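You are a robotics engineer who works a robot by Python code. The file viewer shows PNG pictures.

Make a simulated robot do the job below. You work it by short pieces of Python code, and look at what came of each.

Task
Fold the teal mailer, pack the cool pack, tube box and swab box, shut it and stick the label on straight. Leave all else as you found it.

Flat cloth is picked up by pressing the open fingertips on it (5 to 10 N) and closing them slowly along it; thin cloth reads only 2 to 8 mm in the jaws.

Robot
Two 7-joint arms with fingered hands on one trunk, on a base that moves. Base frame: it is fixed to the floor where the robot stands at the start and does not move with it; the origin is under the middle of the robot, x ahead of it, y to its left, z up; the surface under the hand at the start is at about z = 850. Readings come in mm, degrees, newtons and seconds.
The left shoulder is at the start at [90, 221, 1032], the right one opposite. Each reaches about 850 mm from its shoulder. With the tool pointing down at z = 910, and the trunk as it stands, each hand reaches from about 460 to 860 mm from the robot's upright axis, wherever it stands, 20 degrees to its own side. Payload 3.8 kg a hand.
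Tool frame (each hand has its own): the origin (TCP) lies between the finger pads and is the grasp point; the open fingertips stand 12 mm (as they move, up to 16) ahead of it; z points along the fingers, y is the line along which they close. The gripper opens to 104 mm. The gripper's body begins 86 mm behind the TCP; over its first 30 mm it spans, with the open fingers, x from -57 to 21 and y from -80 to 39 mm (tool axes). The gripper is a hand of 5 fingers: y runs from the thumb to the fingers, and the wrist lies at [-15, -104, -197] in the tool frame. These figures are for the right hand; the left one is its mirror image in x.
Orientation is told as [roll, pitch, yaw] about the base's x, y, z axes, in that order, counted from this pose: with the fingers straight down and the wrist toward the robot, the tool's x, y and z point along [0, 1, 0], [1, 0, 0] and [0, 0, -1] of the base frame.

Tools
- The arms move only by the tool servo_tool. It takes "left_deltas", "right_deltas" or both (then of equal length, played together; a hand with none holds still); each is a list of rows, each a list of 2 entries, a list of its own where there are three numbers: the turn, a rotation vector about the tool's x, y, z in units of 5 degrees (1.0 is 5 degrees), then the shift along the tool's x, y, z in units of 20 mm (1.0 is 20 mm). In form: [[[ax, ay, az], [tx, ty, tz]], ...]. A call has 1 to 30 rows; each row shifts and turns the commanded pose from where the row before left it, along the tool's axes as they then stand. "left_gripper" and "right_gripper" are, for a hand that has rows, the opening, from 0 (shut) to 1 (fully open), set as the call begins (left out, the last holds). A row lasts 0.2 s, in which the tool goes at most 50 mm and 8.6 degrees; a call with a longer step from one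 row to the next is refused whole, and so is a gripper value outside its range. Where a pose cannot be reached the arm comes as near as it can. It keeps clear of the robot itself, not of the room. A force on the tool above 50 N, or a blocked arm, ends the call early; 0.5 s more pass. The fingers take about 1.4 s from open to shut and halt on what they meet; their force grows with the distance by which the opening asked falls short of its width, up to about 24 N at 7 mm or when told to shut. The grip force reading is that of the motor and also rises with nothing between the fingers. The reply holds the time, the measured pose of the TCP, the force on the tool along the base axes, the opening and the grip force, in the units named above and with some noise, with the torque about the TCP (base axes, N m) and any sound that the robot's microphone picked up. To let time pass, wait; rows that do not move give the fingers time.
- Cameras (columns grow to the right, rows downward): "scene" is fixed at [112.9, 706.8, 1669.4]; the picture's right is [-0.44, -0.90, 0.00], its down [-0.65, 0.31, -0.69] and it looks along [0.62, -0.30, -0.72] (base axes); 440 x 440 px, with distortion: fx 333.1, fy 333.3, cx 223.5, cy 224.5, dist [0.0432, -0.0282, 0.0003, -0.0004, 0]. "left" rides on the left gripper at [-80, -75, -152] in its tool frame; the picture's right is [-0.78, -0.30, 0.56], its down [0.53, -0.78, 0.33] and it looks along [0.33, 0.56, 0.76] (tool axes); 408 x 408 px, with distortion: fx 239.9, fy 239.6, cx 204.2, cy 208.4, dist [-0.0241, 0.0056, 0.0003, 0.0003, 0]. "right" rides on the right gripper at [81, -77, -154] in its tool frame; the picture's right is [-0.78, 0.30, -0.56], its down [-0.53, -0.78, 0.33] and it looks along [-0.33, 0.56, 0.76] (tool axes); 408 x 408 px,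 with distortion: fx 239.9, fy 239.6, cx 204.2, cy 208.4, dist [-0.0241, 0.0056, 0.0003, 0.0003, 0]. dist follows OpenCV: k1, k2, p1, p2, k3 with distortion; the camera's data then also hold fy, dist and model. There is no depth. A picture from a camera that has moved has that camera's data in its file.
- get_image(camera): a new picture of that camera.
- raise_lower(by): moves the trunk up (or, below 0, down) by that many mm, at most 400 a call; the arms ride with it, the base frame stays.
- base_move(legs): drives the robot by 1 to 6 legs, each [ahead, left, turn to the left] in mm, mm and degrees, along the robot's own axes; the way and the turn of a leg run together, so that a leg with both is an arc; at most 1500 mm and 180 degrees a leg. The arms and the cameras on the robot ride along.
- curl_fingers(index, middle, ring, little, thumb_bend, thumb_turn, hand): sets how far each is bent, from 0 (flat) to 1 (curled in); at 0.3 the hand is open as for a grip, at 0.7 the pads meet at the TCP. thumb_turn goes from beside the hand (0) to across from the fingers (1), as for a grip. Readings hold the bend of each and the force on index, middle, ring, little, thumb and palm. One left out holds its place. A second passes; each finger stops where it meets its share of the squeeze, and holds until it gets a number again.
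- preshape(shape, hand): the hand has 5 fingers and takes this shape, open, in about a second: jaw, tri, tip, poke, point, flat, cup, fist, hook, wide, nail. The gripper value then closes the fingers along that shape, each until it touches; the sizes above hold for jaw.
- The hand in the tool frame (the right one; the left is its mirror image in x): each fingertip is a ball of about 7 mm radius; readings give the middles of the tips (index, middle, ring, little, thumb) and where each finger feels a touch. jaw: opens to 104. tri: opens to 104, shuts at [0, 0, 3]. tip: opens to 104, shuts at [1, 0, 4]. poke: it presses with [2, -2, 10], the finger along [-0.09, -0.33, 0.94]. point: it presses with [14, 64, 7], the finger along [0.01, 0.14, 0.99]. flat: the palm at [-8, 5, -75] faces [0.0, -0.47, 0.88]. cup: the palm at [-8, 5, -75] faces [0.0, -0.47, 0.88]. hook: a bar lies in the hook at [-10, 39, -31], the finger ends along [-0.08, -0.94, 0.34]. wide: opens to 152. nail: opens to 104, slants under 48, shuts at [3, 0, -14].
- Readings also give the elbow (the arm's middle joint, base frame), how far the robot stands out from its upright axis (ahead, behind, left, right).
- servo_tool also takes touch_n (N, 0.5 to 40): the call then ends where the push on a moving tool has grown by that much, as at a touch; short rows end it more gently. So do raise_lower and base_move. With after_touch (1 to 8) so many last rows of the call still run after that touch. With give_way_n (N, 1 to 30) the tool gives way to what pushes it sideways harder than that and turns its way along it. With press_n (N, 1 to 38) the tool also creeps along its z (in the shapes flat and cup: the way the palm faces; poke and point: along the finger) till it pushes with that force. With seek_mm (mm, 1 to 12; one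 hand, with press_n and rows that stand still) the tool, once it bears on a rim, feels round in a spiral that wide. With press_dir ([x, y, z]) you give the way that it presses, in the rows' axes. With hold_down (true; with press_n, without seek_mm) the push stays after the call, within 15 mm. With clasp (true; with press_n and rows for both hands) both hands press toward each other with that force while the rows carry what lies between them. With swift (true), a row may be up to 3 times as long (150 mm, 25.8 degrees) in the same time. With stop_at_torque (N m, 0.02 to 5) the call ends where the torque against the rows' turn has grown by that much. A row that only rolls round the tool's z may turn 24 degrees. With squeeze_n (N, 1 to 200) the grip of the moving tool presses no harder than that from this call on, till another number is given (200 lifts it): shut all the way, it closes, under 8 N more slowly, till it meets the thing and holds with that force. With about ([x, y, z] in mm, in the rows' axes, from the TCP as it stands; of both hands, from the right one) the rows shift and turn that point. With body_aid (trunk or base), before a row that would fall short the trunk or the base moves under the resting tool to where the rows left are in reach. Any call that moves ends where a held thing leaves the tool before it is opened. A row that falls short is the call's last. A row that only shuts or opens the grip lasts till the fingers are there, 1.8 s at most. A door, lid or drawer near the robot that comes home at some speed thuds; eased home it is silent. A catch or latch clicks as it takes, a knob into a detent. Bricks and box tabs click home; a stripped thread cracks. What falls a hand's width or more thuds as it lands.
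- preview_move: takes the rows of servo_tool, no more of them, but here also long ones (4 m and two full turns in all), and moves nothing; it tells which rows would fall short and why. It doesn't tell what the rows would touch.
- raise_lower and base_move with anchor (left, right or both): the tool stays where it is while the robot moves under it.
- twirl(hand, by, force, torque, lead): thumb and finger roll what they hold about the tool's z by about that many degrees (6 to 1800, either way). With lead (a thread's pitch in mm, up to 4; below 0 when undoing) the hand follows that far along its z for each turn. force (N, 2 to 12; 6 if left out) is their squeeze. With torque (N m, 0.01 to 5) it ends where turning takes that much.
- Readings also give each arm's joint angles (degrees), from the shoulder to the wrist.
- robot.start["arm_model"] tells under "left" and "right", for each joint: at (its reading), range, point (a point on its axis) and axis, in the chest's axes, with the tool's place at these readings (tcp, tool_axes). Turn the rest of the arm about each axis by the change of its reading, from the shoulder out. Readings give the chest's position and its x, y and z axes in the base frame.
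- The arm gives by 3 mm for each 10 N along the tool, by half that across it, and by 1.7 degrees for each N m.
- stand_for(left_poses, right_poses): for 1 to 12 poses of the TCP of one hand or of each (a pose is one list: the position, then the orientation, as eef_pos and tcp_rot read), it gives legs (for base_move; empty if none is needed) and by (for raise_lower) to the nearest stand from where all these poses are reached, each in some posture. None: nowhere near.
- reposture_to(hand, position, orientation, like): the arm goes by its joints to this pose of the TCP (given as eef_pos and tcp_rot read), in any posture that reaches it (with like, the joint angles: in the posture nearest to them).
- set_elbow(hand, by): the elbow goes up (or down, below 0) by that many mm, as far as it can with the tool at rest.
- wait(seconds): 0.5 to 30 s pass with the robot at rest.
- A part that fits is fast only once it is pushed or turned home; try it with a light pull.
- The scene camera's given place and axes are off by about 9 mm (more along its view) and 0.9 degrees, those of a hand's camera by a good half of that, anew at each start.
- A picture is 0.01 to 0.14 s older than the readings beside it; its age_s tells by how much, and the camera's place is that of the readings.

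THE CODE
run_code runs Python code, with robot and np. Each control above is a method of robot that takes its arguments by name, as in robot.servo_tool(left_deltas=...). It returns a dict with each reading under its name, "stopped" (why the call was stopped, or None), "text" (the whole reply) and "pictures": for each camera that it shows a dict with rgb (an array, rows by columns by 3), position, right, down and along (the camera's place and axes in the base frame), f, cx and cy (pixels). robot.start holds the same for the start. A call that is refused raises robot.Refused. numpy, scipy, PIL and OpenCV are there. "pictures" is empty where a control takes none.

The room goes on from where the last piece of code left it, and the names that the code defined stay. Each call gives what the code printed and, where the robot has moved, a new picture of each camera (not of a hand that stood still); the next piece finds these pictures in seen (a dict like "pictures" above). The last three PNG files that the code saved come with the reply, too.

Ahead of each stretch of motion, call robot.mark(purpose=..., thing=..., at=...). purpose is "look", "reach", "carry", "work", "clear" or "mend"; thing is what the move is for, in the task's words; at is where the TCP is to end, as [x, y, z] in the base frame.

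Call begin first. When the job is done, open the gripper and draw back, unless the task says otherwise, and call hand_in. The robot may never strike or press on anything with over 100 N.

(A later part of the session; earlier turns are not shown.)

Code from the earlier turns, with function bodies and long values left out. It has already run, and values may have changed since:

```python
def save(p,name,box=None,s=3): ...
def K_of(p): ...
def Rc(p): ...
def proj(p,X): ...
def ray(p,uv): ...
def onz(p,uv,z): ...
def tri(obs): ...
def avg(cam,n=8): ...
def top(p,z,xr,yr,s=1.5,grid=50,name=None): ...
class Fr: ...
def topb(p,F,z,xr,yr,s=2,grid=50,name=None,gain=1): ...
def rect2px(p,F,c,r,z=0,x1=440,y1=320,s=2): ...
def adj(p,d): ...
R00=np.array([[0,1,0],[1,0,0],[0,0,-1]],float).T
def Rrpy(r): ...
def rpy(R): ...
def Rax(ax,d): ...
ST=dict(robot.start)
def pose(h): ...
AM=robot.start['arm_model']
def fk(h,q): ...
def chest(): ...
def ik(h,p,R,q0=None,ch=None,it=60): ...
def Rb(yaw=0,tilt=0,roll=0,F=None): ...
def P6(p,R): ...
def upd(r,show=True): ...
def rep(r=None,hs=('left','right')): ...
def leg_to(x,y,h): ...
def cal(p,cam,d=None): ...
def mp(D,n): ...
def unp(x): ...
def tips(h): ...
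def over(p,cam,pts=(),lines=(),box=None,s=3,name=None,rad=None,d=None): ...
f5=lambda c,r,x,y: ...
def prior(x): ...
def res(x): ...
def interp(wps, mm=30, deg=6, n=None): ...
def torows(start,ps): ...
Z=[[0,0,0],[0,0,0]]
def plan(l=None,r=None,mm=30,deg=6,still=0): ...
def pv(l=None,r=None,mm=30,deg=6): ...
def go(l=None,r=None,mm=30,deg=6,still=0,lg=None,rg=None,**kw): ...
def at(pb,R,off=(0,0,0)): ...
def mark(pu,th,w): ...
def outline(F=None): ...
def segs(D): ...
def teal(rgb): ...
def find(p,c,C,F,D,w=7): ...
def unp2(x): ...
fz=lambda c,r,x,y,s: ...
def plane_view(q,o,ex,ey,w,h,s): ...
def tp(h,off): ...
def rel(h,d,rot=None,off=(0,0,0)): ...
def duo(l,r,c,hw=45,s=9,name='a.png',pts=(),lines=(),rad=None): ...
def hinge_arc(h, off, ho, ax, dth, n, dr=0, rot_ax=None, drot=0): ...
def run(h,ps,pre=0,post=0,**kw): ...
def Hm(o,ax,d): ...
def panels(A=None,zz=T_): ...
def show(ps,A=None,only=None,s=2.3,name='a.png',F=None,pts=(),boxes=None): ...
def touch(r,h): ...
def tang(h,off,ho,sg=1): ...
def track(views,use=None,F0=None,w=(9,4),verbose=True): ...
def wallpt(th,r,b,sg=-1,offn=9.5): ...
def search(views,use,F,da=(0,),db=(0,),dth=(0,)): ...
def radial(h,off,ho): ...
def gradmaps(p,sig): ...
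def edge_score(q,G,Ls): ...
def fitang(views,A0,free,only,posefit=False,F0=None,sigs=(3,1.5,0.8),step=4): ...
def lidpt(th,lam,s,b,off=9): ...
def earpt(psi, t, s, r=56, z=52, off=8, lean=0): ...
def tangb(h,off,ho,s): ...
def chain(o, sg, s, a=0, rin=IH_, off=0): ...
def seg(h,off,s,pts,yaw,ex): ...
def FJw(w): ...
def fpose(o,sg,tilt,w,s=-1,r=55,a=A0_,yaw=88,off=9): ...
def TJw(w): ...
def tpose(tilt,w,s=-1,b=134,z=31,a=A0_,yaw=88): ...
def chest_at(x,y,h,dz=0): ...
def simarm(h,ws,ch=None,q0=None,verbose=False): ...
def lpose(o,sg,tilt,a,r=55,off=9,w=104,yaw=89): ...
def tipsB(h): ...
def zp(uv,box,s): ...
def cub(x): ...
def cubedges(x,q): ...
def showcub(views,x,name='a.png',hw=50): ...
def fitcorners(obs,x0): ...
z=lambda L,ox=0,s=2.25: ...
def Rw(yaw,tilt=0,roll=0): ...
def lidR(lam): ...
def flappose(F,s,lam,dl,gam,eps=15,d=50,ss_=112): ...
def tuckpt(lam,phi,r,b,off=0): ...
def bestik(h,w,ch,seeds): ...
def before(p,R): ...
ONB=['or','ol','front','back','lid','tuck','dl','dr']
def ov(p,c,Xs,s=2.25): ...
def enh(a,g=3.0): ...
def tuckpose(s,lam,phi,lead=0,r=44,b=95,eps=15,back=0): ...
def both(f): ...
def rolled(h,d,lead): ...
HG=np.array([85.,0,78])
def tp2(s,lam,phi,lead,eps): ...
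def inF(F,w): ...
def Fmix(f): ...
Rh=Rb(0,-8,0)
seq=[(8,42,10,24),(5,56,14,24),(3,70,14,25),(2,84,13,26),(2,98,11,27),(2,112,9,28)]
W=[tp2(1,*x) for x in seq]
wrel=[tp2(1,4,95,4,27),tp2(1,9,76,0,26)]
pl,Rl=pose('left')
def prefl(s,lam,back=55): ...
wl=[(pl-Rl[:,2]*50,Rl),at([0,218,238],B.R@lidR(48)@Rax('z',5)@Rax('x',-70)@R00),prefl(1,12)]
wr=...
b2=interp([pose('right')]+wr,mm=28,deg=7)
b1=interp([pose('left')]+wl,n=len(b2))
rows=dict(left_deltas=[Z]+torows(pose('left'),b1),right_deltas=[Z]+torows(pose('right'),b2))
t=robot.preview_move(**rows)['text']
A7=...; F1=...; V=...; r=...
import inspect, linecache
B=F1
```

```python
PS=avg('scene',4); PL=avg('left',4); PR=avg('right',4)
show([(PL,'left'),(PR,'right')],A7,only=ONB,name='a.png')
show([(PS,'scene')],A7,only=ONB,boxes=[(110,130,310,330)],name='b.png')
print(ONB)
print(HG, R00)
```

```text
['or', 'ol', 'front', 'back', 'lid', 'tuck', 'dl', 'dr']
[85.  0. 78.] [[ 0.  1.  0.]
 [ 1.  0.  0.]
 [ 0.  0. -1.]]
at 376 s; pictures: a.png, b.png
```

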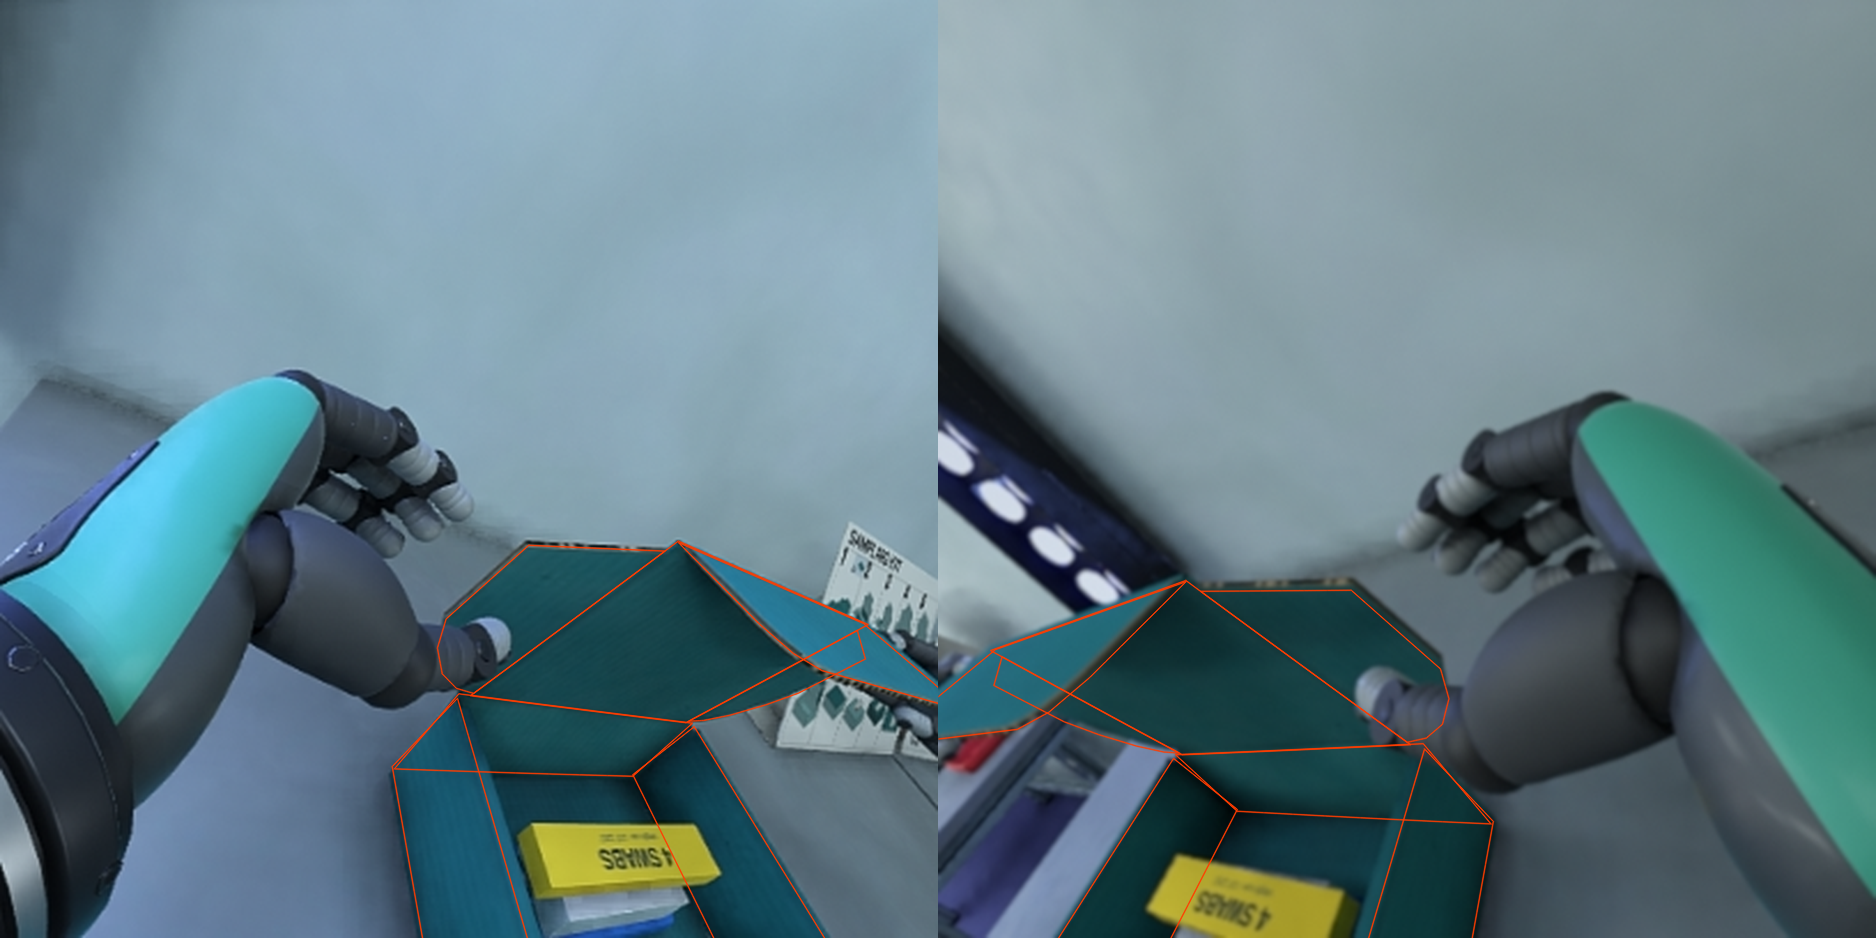

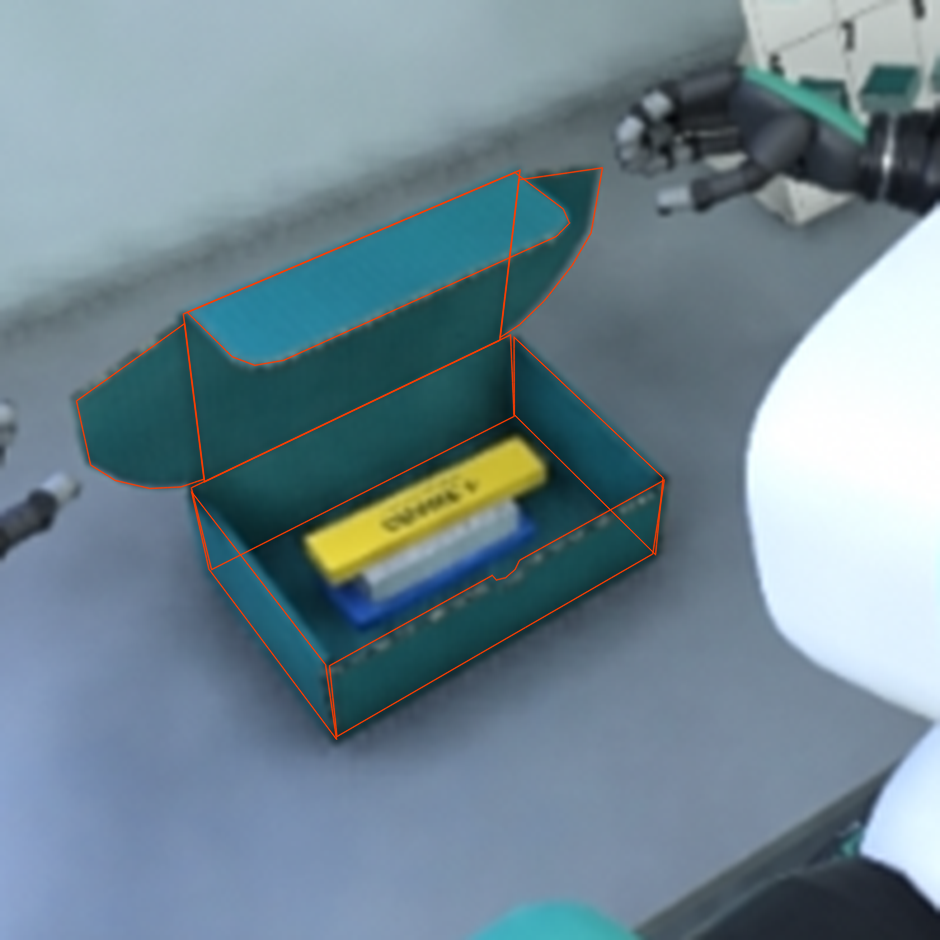

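```python
ks=sorted([k for k in linecache.cache if str(k).startswith('code')],key=lambda k:int(k[4:]))
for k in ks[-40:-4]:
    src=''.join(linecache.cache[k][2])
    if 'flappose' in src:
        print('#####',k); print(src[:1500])
seq=[(9,0,10),(7,30,28),(5,60,48),(5,94,72),(20,94,72),(38,94,72)]
for h,s in(('left',1),('right',-1)):
    ws=[flappose(B,s,*q) for q in seq]
    print(h,simarm(h,ws,verbose=True))
    for w in ws:
        print('  tcp',np.round(B.l(w[0])),'wrist',np.round(B.l(w[0]+w[1]@[15*s,-104,-197])),'little',np.round(B.l(w[0]+w[1]@[42*s,10,-12])),'heel',np.round(B.l(w[0]+w[1]@[57*s,-30,-110])))
```

```text
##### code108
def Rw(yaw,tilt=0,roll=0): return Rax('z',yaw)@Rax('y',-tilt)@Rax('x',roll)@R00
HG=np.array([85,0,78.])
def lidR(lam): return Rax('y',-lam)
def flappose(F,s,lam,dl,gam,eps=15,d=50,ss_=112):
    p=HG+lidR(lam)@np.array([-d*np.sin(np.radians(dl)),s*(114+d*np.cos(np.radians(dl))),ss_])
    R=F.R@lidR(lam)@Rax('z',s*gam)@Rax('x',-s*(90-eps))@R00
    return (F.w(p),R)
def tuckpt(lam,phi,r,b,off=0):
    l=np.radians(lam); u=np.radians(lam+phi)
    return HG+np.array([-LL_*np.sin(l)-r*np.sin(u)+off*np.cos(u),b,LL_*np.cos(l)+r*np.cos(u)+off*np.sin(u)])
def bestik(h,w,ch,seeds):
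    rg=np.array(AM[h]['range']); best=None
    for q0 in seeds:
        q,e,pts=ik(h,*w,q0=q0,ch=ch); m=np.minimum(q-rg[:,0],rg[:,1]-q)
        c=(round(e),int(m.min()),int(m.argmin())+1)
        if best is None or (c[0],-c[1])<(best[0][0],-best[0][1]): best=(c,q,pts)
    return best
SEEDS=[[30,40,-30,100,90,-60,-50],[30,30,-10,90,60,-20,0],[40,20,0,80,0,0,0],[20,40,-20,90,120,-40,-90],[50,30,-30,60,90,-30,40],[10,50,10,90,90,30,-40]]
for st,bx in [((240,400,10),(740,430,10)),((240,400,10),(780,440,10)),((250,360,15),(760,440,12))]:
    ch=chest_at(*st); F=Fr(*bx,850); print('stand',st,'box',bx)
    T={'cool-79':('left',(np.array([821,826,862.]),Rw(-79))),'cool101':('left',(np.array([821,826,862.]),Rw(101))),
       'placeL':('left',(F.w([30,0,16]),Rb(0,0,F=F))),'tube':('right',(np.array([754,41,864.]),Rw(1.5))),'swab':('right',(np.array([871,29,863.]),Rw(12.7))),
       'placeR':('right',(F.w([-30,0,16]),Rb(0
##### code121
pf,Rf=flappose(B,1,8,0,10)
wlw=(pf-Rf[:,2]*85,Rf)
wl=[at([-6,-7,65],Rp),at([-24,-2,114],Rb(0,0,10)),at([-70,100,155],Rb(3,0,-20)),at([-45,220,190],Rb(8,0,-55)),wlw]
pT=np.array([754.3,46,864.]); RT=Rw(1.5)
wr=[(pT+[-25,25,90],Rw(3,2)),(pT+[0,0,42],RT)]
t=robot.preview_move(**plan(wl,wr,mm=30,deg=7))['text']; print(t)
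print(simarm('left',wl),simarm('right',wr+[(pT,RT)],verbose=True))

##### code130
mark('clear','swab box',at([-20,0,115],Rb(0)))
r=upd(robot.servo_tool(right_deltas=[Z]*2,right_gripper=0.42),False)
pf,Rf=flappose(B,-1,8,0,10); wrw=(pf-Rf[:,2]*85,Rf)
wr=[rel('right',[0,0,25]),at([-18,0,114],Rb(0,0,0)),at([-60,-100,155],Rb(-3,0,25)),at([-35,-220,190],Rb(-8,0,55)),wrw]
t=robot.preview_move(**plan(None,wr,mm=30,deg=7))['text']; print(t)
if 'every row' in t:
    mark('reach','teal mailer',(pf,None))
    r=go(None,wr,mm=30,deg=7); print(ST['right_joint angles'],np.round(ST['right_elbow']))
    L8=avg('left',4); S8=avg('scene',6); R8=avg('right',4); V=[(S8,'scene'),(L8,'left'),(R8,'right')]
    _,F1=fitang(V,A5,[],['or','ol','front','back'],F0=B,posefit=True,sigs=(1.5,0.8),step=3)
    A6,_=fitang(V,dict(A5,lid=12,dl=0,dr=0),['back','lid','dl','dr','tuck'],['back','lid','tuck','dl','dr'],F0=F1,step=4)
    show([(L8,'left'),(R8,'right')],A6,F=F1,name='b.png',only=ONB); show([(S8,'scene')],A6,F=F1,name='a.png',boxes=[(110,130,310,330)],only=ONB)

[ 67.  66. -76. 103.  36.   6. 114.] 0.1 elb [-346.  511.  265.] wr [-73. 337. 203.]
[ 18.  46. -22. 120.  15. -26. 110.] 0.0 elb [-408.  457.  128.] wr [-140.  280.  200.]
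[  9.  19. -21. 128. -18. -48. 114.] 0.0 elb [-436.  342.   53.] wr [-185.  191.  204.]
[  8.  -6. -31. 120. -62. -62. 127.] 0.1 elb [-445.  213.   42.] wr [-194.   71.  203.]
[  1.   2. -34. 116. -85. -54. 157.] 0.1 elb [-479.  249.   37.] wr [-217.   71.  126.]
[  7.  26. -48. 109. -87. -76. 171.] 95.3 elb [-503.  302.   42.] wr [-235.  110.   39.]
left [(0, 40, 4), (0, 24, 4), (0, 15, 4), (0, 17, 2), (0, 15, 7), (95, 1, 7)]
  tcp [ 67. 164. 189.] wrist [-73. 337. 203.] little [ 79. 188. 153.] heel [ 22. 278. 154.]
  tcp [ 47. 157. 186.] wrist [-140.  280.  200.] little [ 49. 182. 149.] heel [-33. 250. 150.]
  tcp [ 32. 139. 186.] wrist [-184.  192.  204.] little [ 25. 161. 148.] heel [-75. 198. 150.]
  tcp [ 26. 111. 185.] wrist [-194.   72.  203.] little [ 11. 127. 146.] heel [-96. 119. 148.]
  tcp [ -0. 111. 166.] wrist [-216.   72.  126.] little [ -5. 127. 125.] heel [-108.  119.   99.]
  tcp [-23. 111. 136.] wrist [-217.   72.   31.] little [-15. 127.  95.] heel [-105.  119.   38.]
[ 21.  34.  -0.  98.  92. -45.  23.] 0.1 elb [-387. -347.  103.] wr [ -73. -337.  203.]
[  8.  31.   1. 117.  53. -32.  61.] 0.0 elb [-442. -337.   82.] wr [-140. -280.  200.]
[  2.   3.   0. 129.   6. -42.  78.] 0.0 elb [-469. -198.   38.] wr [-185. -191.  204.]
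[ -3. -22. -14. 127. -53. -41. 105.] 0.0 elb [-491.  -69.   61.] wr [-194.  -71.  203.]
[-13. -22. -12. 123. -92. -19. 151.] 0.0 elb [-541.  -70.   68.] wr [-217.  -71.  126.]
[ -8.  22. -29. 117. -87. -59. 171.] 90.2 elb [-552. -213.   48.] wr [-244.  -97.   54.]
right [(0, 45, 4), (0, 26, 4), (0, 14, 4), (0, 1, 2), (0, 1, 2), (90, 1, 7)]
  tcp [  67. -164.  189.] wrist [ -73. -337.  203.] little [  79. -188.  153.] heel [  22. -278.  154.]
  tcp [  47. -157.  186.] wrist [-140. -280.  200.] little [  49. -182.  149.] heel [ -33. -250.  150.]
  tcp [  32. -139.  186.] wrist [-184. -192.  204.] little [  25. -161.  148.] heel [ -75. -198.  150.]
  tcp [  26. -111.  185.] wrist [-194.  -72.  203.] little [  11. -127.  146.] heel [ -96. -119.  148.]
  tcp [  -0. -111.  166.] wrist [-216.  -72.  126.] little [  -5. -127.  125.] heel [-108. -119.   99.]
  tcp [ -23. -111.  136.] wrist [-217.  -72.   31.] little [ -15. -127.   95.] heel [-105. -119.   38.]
at 376 s; pictures: none, as the robot has not moved
```

```python
def fp(s,lam,dl,gam,lamh=None,eps=15,d=50,ss_=113,F=None):
    F=F or B
    p,_=flappose(F,s,lam,dl,gam,eps,d,ss_); _,R=flappose(F,s,lam if lamh is None else lamh,dl,gam,eps,d,ss_)
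    return (p,R)
for gmax in (60,66,72):
    seq=[(8.6,0,12,8.6),(8,12,24,8),(7,28,38,7),(6,45,48,6),(6,62,55,5),(6,80,gmax-3,4),(6,96,gmax,3),(16,96,gmax,3),(28,96,gmax,3),(40,95,gmax,3)]
    wl=[fp(1,*q) for q in seq]; wr=[fp(-1,*q) for q in seq]
    print(gmax, robot.preview_move(**plan(wl,wr,mm=14,deg=6))['text'][:500])
    print(simarm('left',wl)); print(simarm('right',wr))
print(AM['left']['range'],AM['right']['range'])
```

```text
60 every row is in reach
left fingertips at the last pose, as now bent (base frame): [[720.0, 588.0, 987.0], [717.0, 589.0, 971.0], [710.0, 593.0, 955.0], [697.0, 600.0, 943.0], [700.0, 538.0, 980.0]]
right fingertips at the last pose, as now bent (base frame): [[765.0, 330.0, 987.0], [763.0, 327.0, 970.0], [757.0, 322.0, 956.0], [747.0, 311.0, 943.0], [729.0, 371.0, 980.0]]
[(0, 39, 4), (0, 28, 4), (0, 20, 4), (0, 16, 4), (0, 15, 4), (0, 16, 4), (0, 17, 4), (0, 15, 4), (0, 14, 4), (0, 14, 4)]
[(0, 44, 4), (0, 32, 4), (0, 21, 4), (0, 16, 4), (0, 13, 4), (0, 9, 2), (0, 3, 2), (0, 3, 2), (0, 4, 2), (0, 4, 2)]
66 every row is in reach
left fingertips at the last pose, as now bent (base frame): [[718.0, 589.0, 987.0], [715.0, 590.0, 971.0], [708.0, 593.0, 954.0], [694.0, 599.0, 942.0], [703.0, 537.0, 980.0]]
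right fingertips at the last pose, as now bent (base frame): [[764.0, 328.0, 987.0], [761.0, 325.0, 971.0], [755.0, 321.0, 956.0], [744.0, 311.0, 943.0], [732.0, 372.0, 980.0]]
[(0, 39, 4), (0, 28, 4), (0, 20, 4), (0, 16, 4), (0, 15, 4), (0, 18, 4), (0, 18, 2), (0, 18, 4), (0, 16, 4), (0, 17, 4)]
[(0, 44, 4), (0, 32, 4), (0, 21, 4), (0, 16, 4), (0, 13, 4), (0, 1, 2), (0, 1, 2), (0, 1, 2), (0, 1, 2), (0, 1, 2)]
72 every row is in reach
left fingertips at the last pose, as now bent (base frame): [[715.0, 590.0, 987.0], [712.0, 591.0, 971.0], [705.0, 593.0, 954.0], [690.0, 597.0, 942.0], [706.0, 537.0, 980.0]]
right fingertips at the last pose, as now bent (base frame): [[761.0, 326.0, 987.0], [758.0, 324.0, 970.0], [752.0, 320.0, 956.0], [740.0, 311.0, 943.0], [734.0, 374.0, 980.0]]
[(0, 39, 4), (0, 28, 4), (0, 20, 4), (0, 16, 4), (0, 15, 4), (0, 17, 2), (0, 14, 2), (0, 15, 2), (0, 17, 2), (0, 20, 4)]
[(0, 44, 4), (0, 32, 4), (0, 21, 4), (0, 16, 4), (0, 13, 4), (0, 1, 2), (0, 1, 2), (0, 1, 2), (0, 2, 2), (0, 2, 2)]
[[-66.0, 170.0], [-23.0, 147.0], [-147.0, 147.0], [2.0, 144.0], [-164.0, 164.0], [-115.0, 115.0], [-172.0, 172.0]] [[-66.0, 170.0], [-23.0, 147.0], [-147.0, 147.0], [2.0, 144.0], [-164.0, 164.0], [-115.0, 115.0], [-172.0, 172.0]]
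at 376 s; pictures: scene
```

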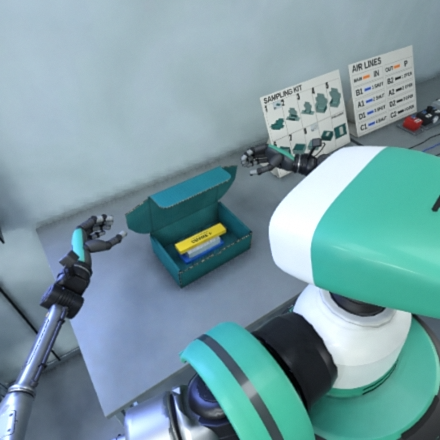

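```python
wl=[fp(1,8.6,1,13)]; wr=[fp(-1,8.6,0.5,13)]
mark('reach','teal mailer',wr[-1])
r=go(wl,wr,mm=14,deg=5)
r=upd(robot.servo_tool(left_deltas=[Z]*2,right_deltas=[Z]*2,left_gripper=0,right_gripper=0,squeeze_n=11))
tipsB('left'); tipsB('right')
```

```text
| left joints allow a turn about the tool's z of: [360.0, -180.0]
  | right joints allow a turn about the tool's z of: [160.0, -120.0]
l t377.1 B [ 69.4 163.8 188.8] rpy [-76.9  -8.6  13. ] F [ 0.1 -0.   0.5] w 37.5 ff [0.0, 0.0, 0.0, 0.0, 0.1, 0.0] elb z 1094.3
r t377.1 B [  66.2 -167.3  188.3] rpy [ 76.8  -8.4 -13.2] F [-0.2  0.6 -0.7] w 37.2 ff [0.0, 0.0, 0.1, 0.0, 0.1, 0.0] elb z 951.6
  err left [ 2.1 -0.2 -0.8] 0.3
  err right [-1.4 -3.3 -1.4] 0.2
  | left_mean force: [0.08, -0.16, -0.19]
  | right_mean force: [0.09, -0.13, 0.03]
  | left joints allow a turn about the tool's z of: [360.0, -180.0]
  | right joints allow a turn about the tool's z of: [160.0, -120.0]
l t379.0 B [ 69.2 163.6 189. ] rpy [-76.7  -8.7  13. ] F [ 0.2 -0.9  0. ] w 1.9 ff [4.7, 0.8, 2.5, 1.8, 8.9, 0.1] elb z 1094.3
r t379.0 B [  66.5 -166.5  189.3] rpy [ 76.8  -8.5 -13.2] F [1.  0.6 1.1] w 0.0 ff [6.2, 1.7, 1.7, 0.0, 9.3, 0.0] elb z 951.6
[[71.8, 160.3, 194.9], [76.0, 165.3, 178.5], [75.9, 171.2, 162.3], [74.9, 187.6, 150.2], [59.6, 159.3, 187.7]] [0.71, 0.71, 0.71, 0.71, 0.67, 1.0]
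[[72.8, -161.3, 195.4], [75.3, -167.5, 178.7], [77.0, -175.3, 163.2], [69.5, -189.2, 151.2], [60.3, -162.8, 187.4]] [0.69, 0.7, 0.69, 0.71, 0.7, 1.0]
at 379 s; pictures: scene, right, left
```

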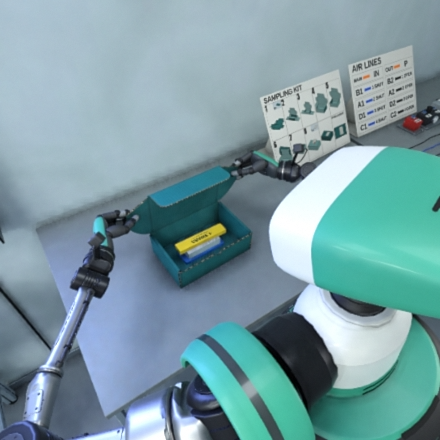

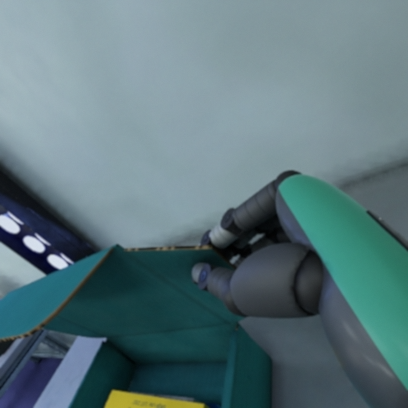

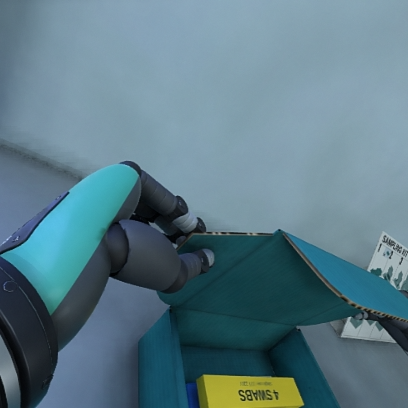

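```python
seq=[(8,12,26,8),(7,28,39,7),(6,45,49,6),(6,56,53,5)]
wl=[fp(1,*q,d=50.5) for q in seq]; wr=[fp(-1,*q,d=51) for q in seq]
mark('work','teal mailer',fp(-1,6,96,66,3))
r=go(wl,wr,mm=8,deg=5)
tipsB('left'); tipsB('right')
def look3(n=3):
    global PS,PL,PR,V
    PS=avg('scene',n+1); PL=avg('left',n); PR=avg('right',n); V=[(PS,'scene'),(PL,'left'),(PR,'right')]
def show3(A,F,only=None):
    show([(PL,'left'),(PR,'right')],A,F=F,name='b.png',only=only or ONB); show([(PS,'scene')],A,F=F,name='a.png',boxes=[(110,130,310,330)],only=only or ONB)
look3()
_,F2=fitang(V,A7,[],['or','ol','front','back'],F0=B,posefit=True,sigs=(2,1.5,0.8),step=3)
A8,_=fitang(V,dict(A7,lid=9,dl=56,dr=56),['lid','tuck','dl','dr'],['lid','tuck','dl','dr'],F0=F2,step=5)
show3(A8,F2)
```

```text
| left joints allow a turn about the tool's z of: [320.0, -60.0]
  | right joints allow a turn about the tool's z of: [40.0, -320.0]
l t381.6 B [ 31.1 146.3 186. ] rpy [-79.   -2.7  53.3] F [-0.3  3.7  0.7] w 0.8 ff [6.6, 1.7, 2.3, 0.0, 7.8, 0.0] elb z 892.9
r t381.6 B [  29.1 -144.3  186.9] rpy [ 79.   -3.  -53.6] F [ 0.  -3.8  0.1] w 0.0 ff [8.9, 3.1, 1.4, 0.1, 10.3, 0.0] elb z 885.7
  err left [-0.4  4.1 -0. ] 0.4
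  err right [-2.  -1.7  0.9] 0.5
[[37.8, 146.2, 191.6], [34.9, 150.8, 174.8], [30.0, 153.8, 159.1], [17.6, 163.2, 146.3], [27.9, 137.8, 186.6]] [0.7, 0.71, 0.71, 0.72, 0.68, 1.0]
[[37.1, -145.3, 191.1], [35.0, -149.6, 175.6], [29.7, -153.7, 161.4], [15.7, -159.7, 147.4], [26.7, -137.3, 185.8]] [0.69, 0.7, 0.7, 0.71, 0.7, 1.0]
{} [-6.1  0.8  0. ] 0.16
{'lid': 6.2, 'tuck': 80.4, 'dl': 61.0, 'dr': 54.7} [0. 0. 0.] 0.0
at 382 s; pictures: scene, right, left, b.png, a.png
```

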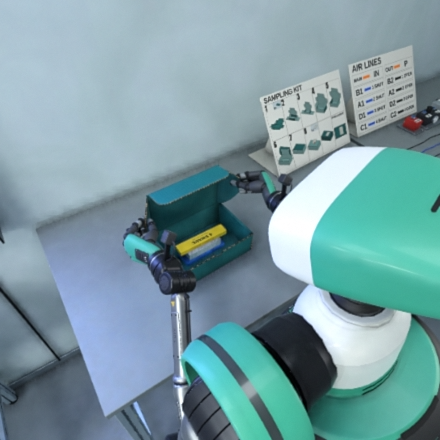

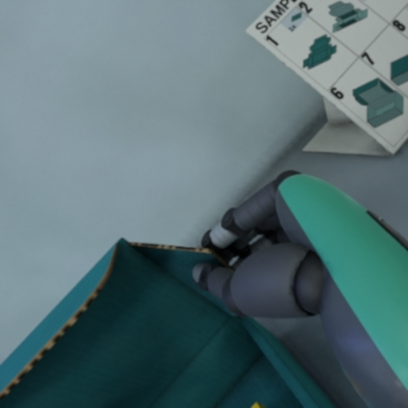

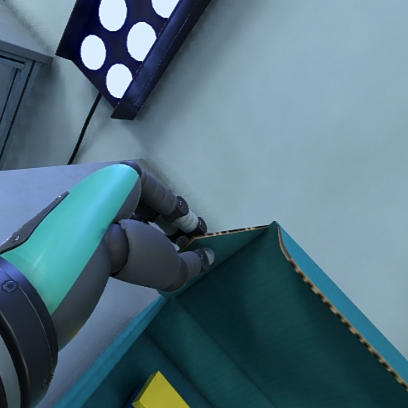

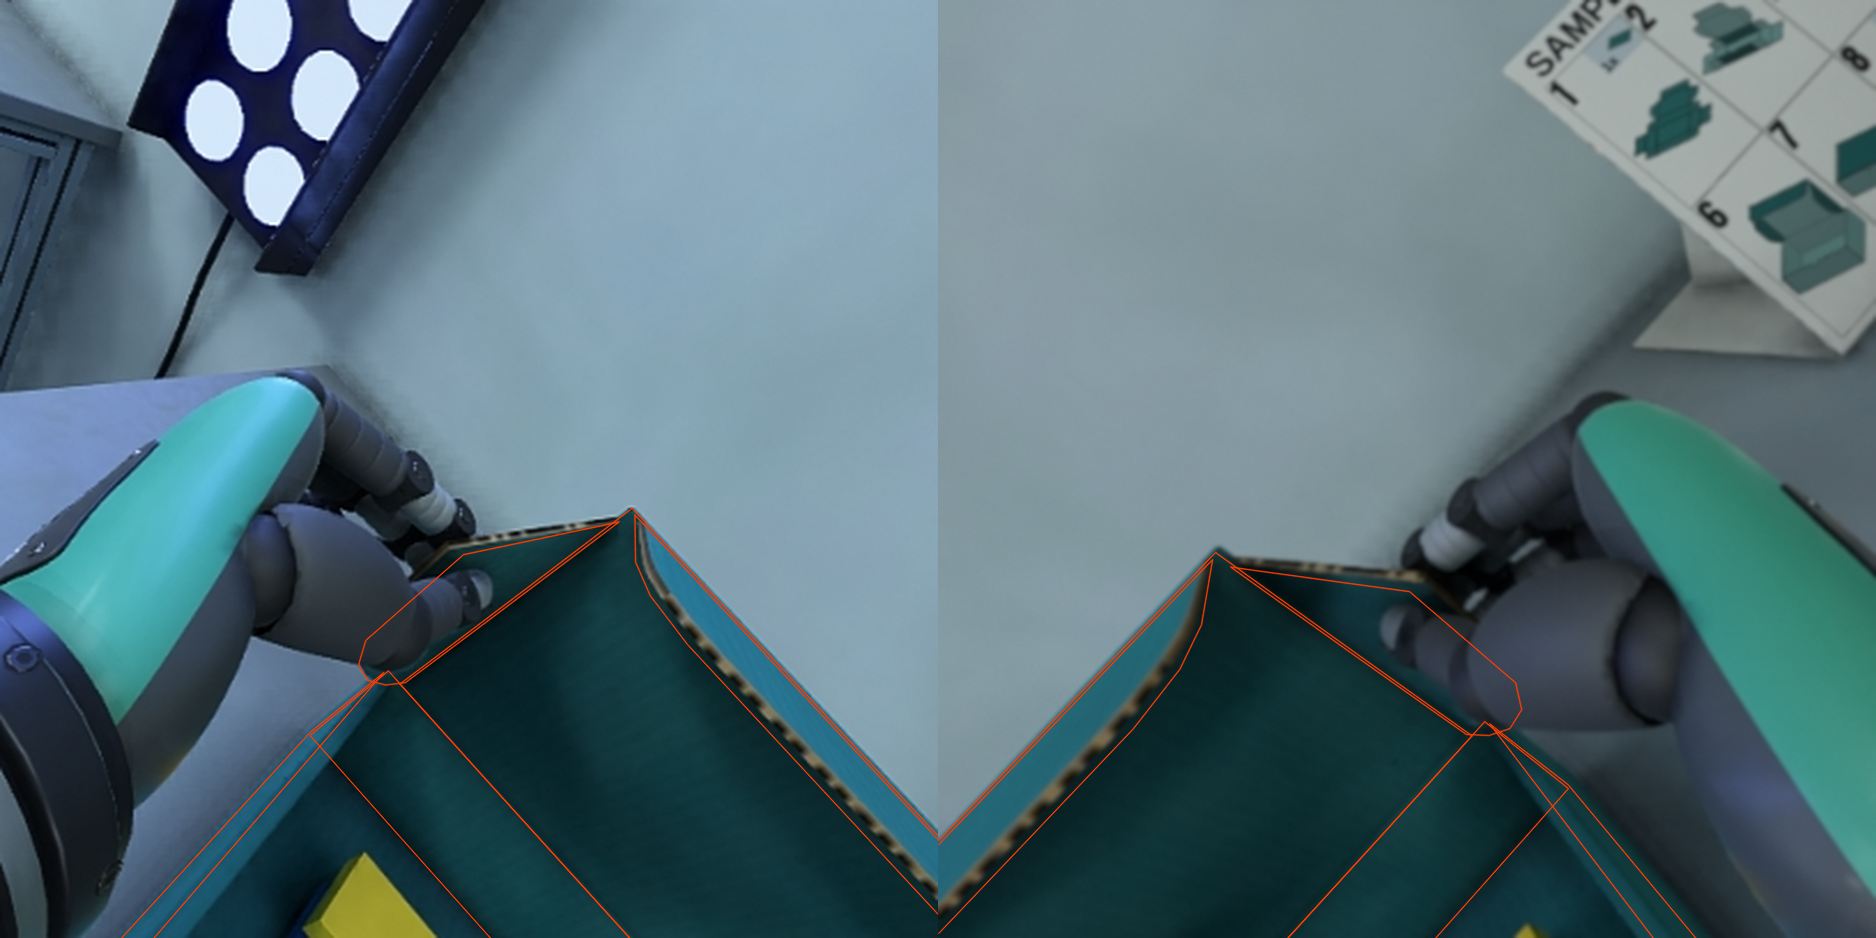

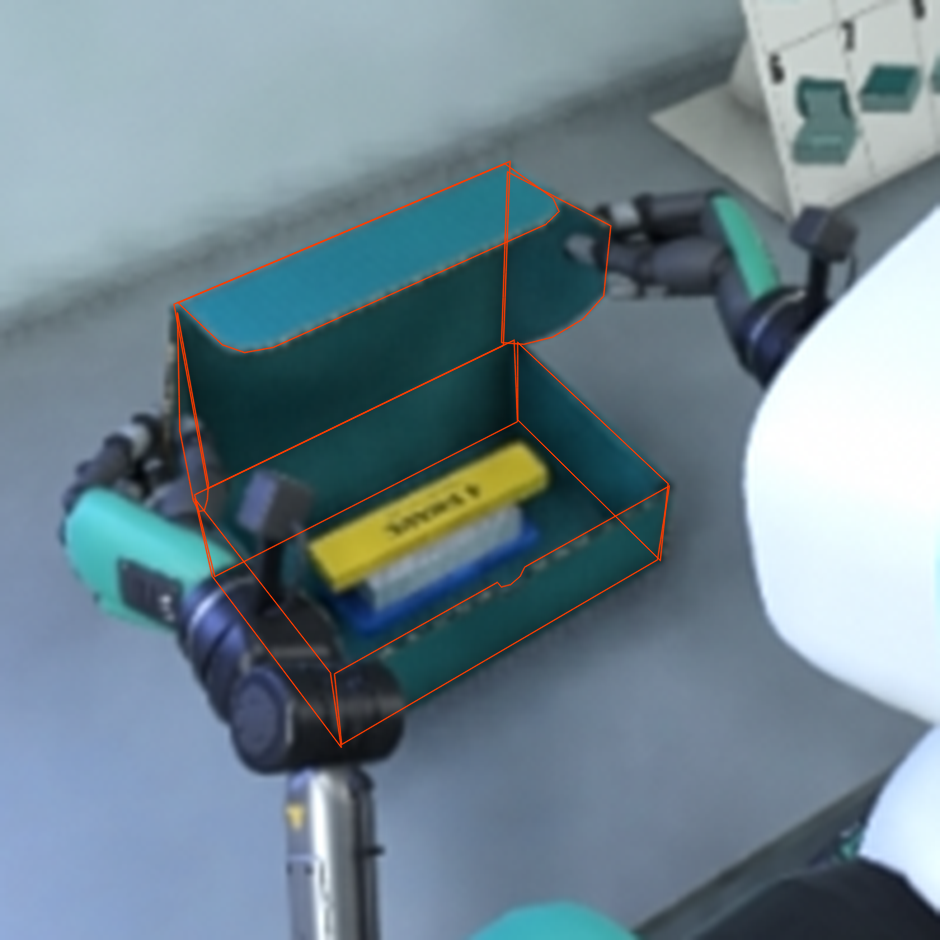

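```python
B=F2
seq=[(4,68,58,4),(4,82,63,3.5),(4.5,98,66,3)]
wl=[fp(1,*q,d=51,ss_=112) for q in seq]; wr=[fp(-1,*q,d=51,ss_=112) for q in seq]
t=robot.preview_move(**plan(wl,wr,mm=8,deg=5))['text']; print(t[:100])
if 'every row' in t:
    r=go(wl,wr,mm=8,deg=5)
    tipsB('left'); tipsB('right')
    look3()
    _,F3=fitang(V,A8,[],['or','ol','front','back'],F0=B,posefit=True,sigs=(2,1.5,0.8),step=3)
    A9,_=fitang(V,dict(A8,lid=7,dl=94,dr=94),['lid','tuck','dl','dr'],['lid','tuck','dl','dr'],F0=F3,step=4)
    show3(A9,F3)
```

```text
every row is in reach
left fingertips at the last pose, as now bent (base frame): [[756.0, 570.0, 10
  | left joints allow a turn about the tool's z of: [210.0, -40.0]
  | right joints allow a turn about the tool's z of: [60.0, -160.0]
l t384.1 B [ 27.5 109.7 186.5] rpy [-78.   -1.4  67.4] F [ 0.6 11.   0.4] w 1.9 ff [16.9, 6.0, 0.2, 0.0, 11.9, 0.1] elb z 894.8
r t384.1 B [  26.8 -108.8  186. ] rpy [ 77.9  -1.2 -67. ] F [ -1.1 -10.5   0.9] w 0.0 ff [19.3, 5.2, 0.2, 0.1, 13.4, 0.0] elb z 896.5
  err left [1.7 2.8 0.8] 1.4
  err right [ 0.9 -1.9  0.3] 1.0
[[35.7, 114.5, 193.1], [30.6, 115.8, 175.8], [22.3, 114.1, 160.4], [9.4, 122.3, 147.0], [26.4, 98.5, 187.4]] [0.66, 0.7, 0.72, 0.72, 0.68, 1.0]
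[[37.6, -115.6, 192.0], [32.9, -116.2, 174.3], [23.8, -115.7, 158.7], [9.0, -119.8, 146.7], [27.2, -101.5, 186.8]] [0.64, 0.68, 0.71, 0.71, 0.7, 1.0]
{} [ 3.6 -1.1  0. ] -0.07
{'lid': 6.3, 'tuck': 76.3, 'dl': 98.6, 'dr': 95.4} [0. 0. 0.] 0.0
at 384 s; pictures: scene, right, left, b.png, a.png
```

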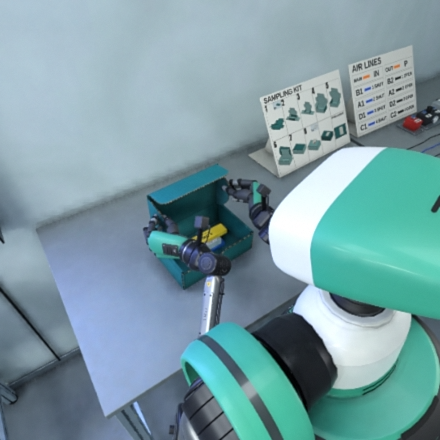

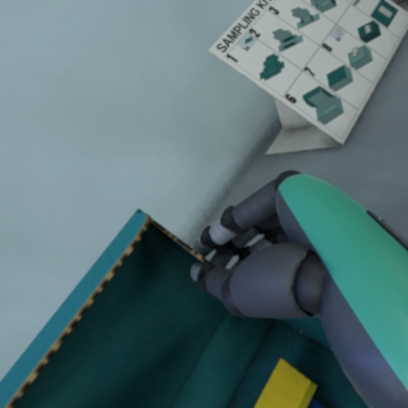

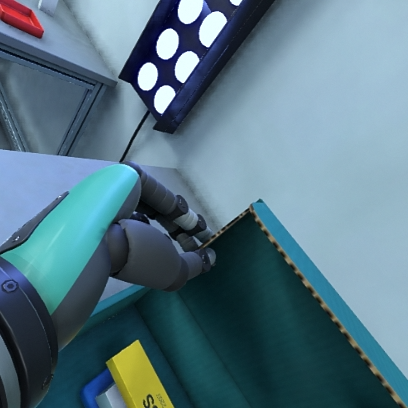

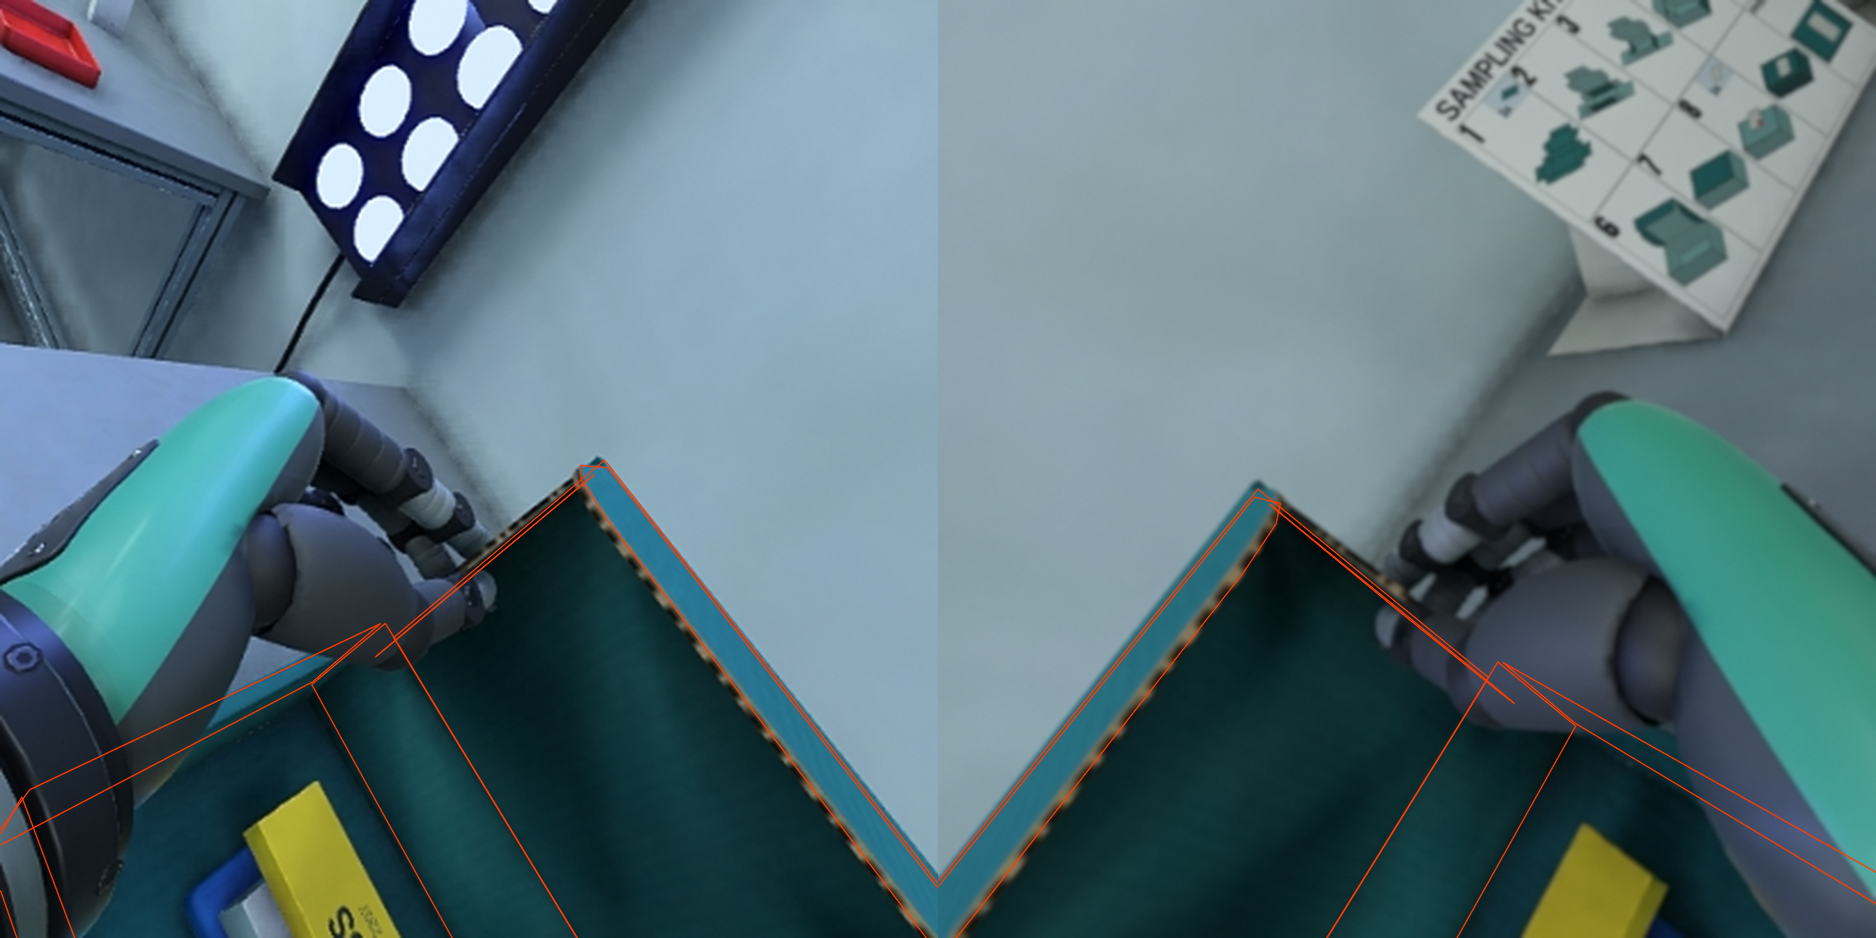

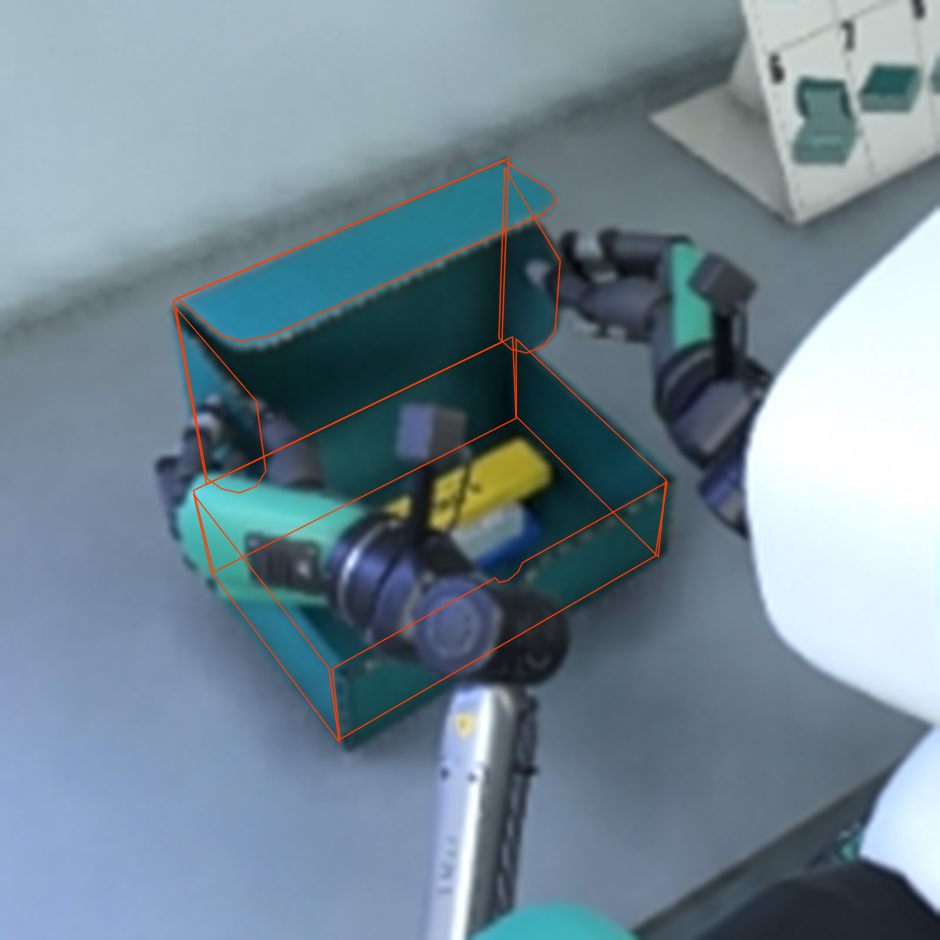

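```python
for init in ([0,0],[-4,0],[-8,0]):
    F0=Fr(*B.w([*init,0])[:2],B.th,850)
    _,F3=fitang([V[0]],A9,[],['or','front'],F0=F0,posefit=True,sigs=(1.5,0.8),step=2); print(np.round(B.l(F3.o),1),round(F3.th-B.th,2))
A9,_=fitang(V,dict(A9,lid=4),['lid','tuck'],['lid','tuck'],F0=F3,step=3)
show3(A9,F3)
```

```text
{} [-0.6 -0.5  0. ] 2.72
[-0.6 -0.5  0. ] 2.72
{} [ 3.4 -0.2  0. ] 2.83
[-0.6 -0.2  0. ] 2.83
{} [ 7.4 -0.3  0. ] 2.79
[-0.6 -0.3  0. ] 2.79
{'lid': 5.0, 'tuck': 77.4} [0. 0. 0.] 0.0
at 384 s; pictures: b.png, a.png
```

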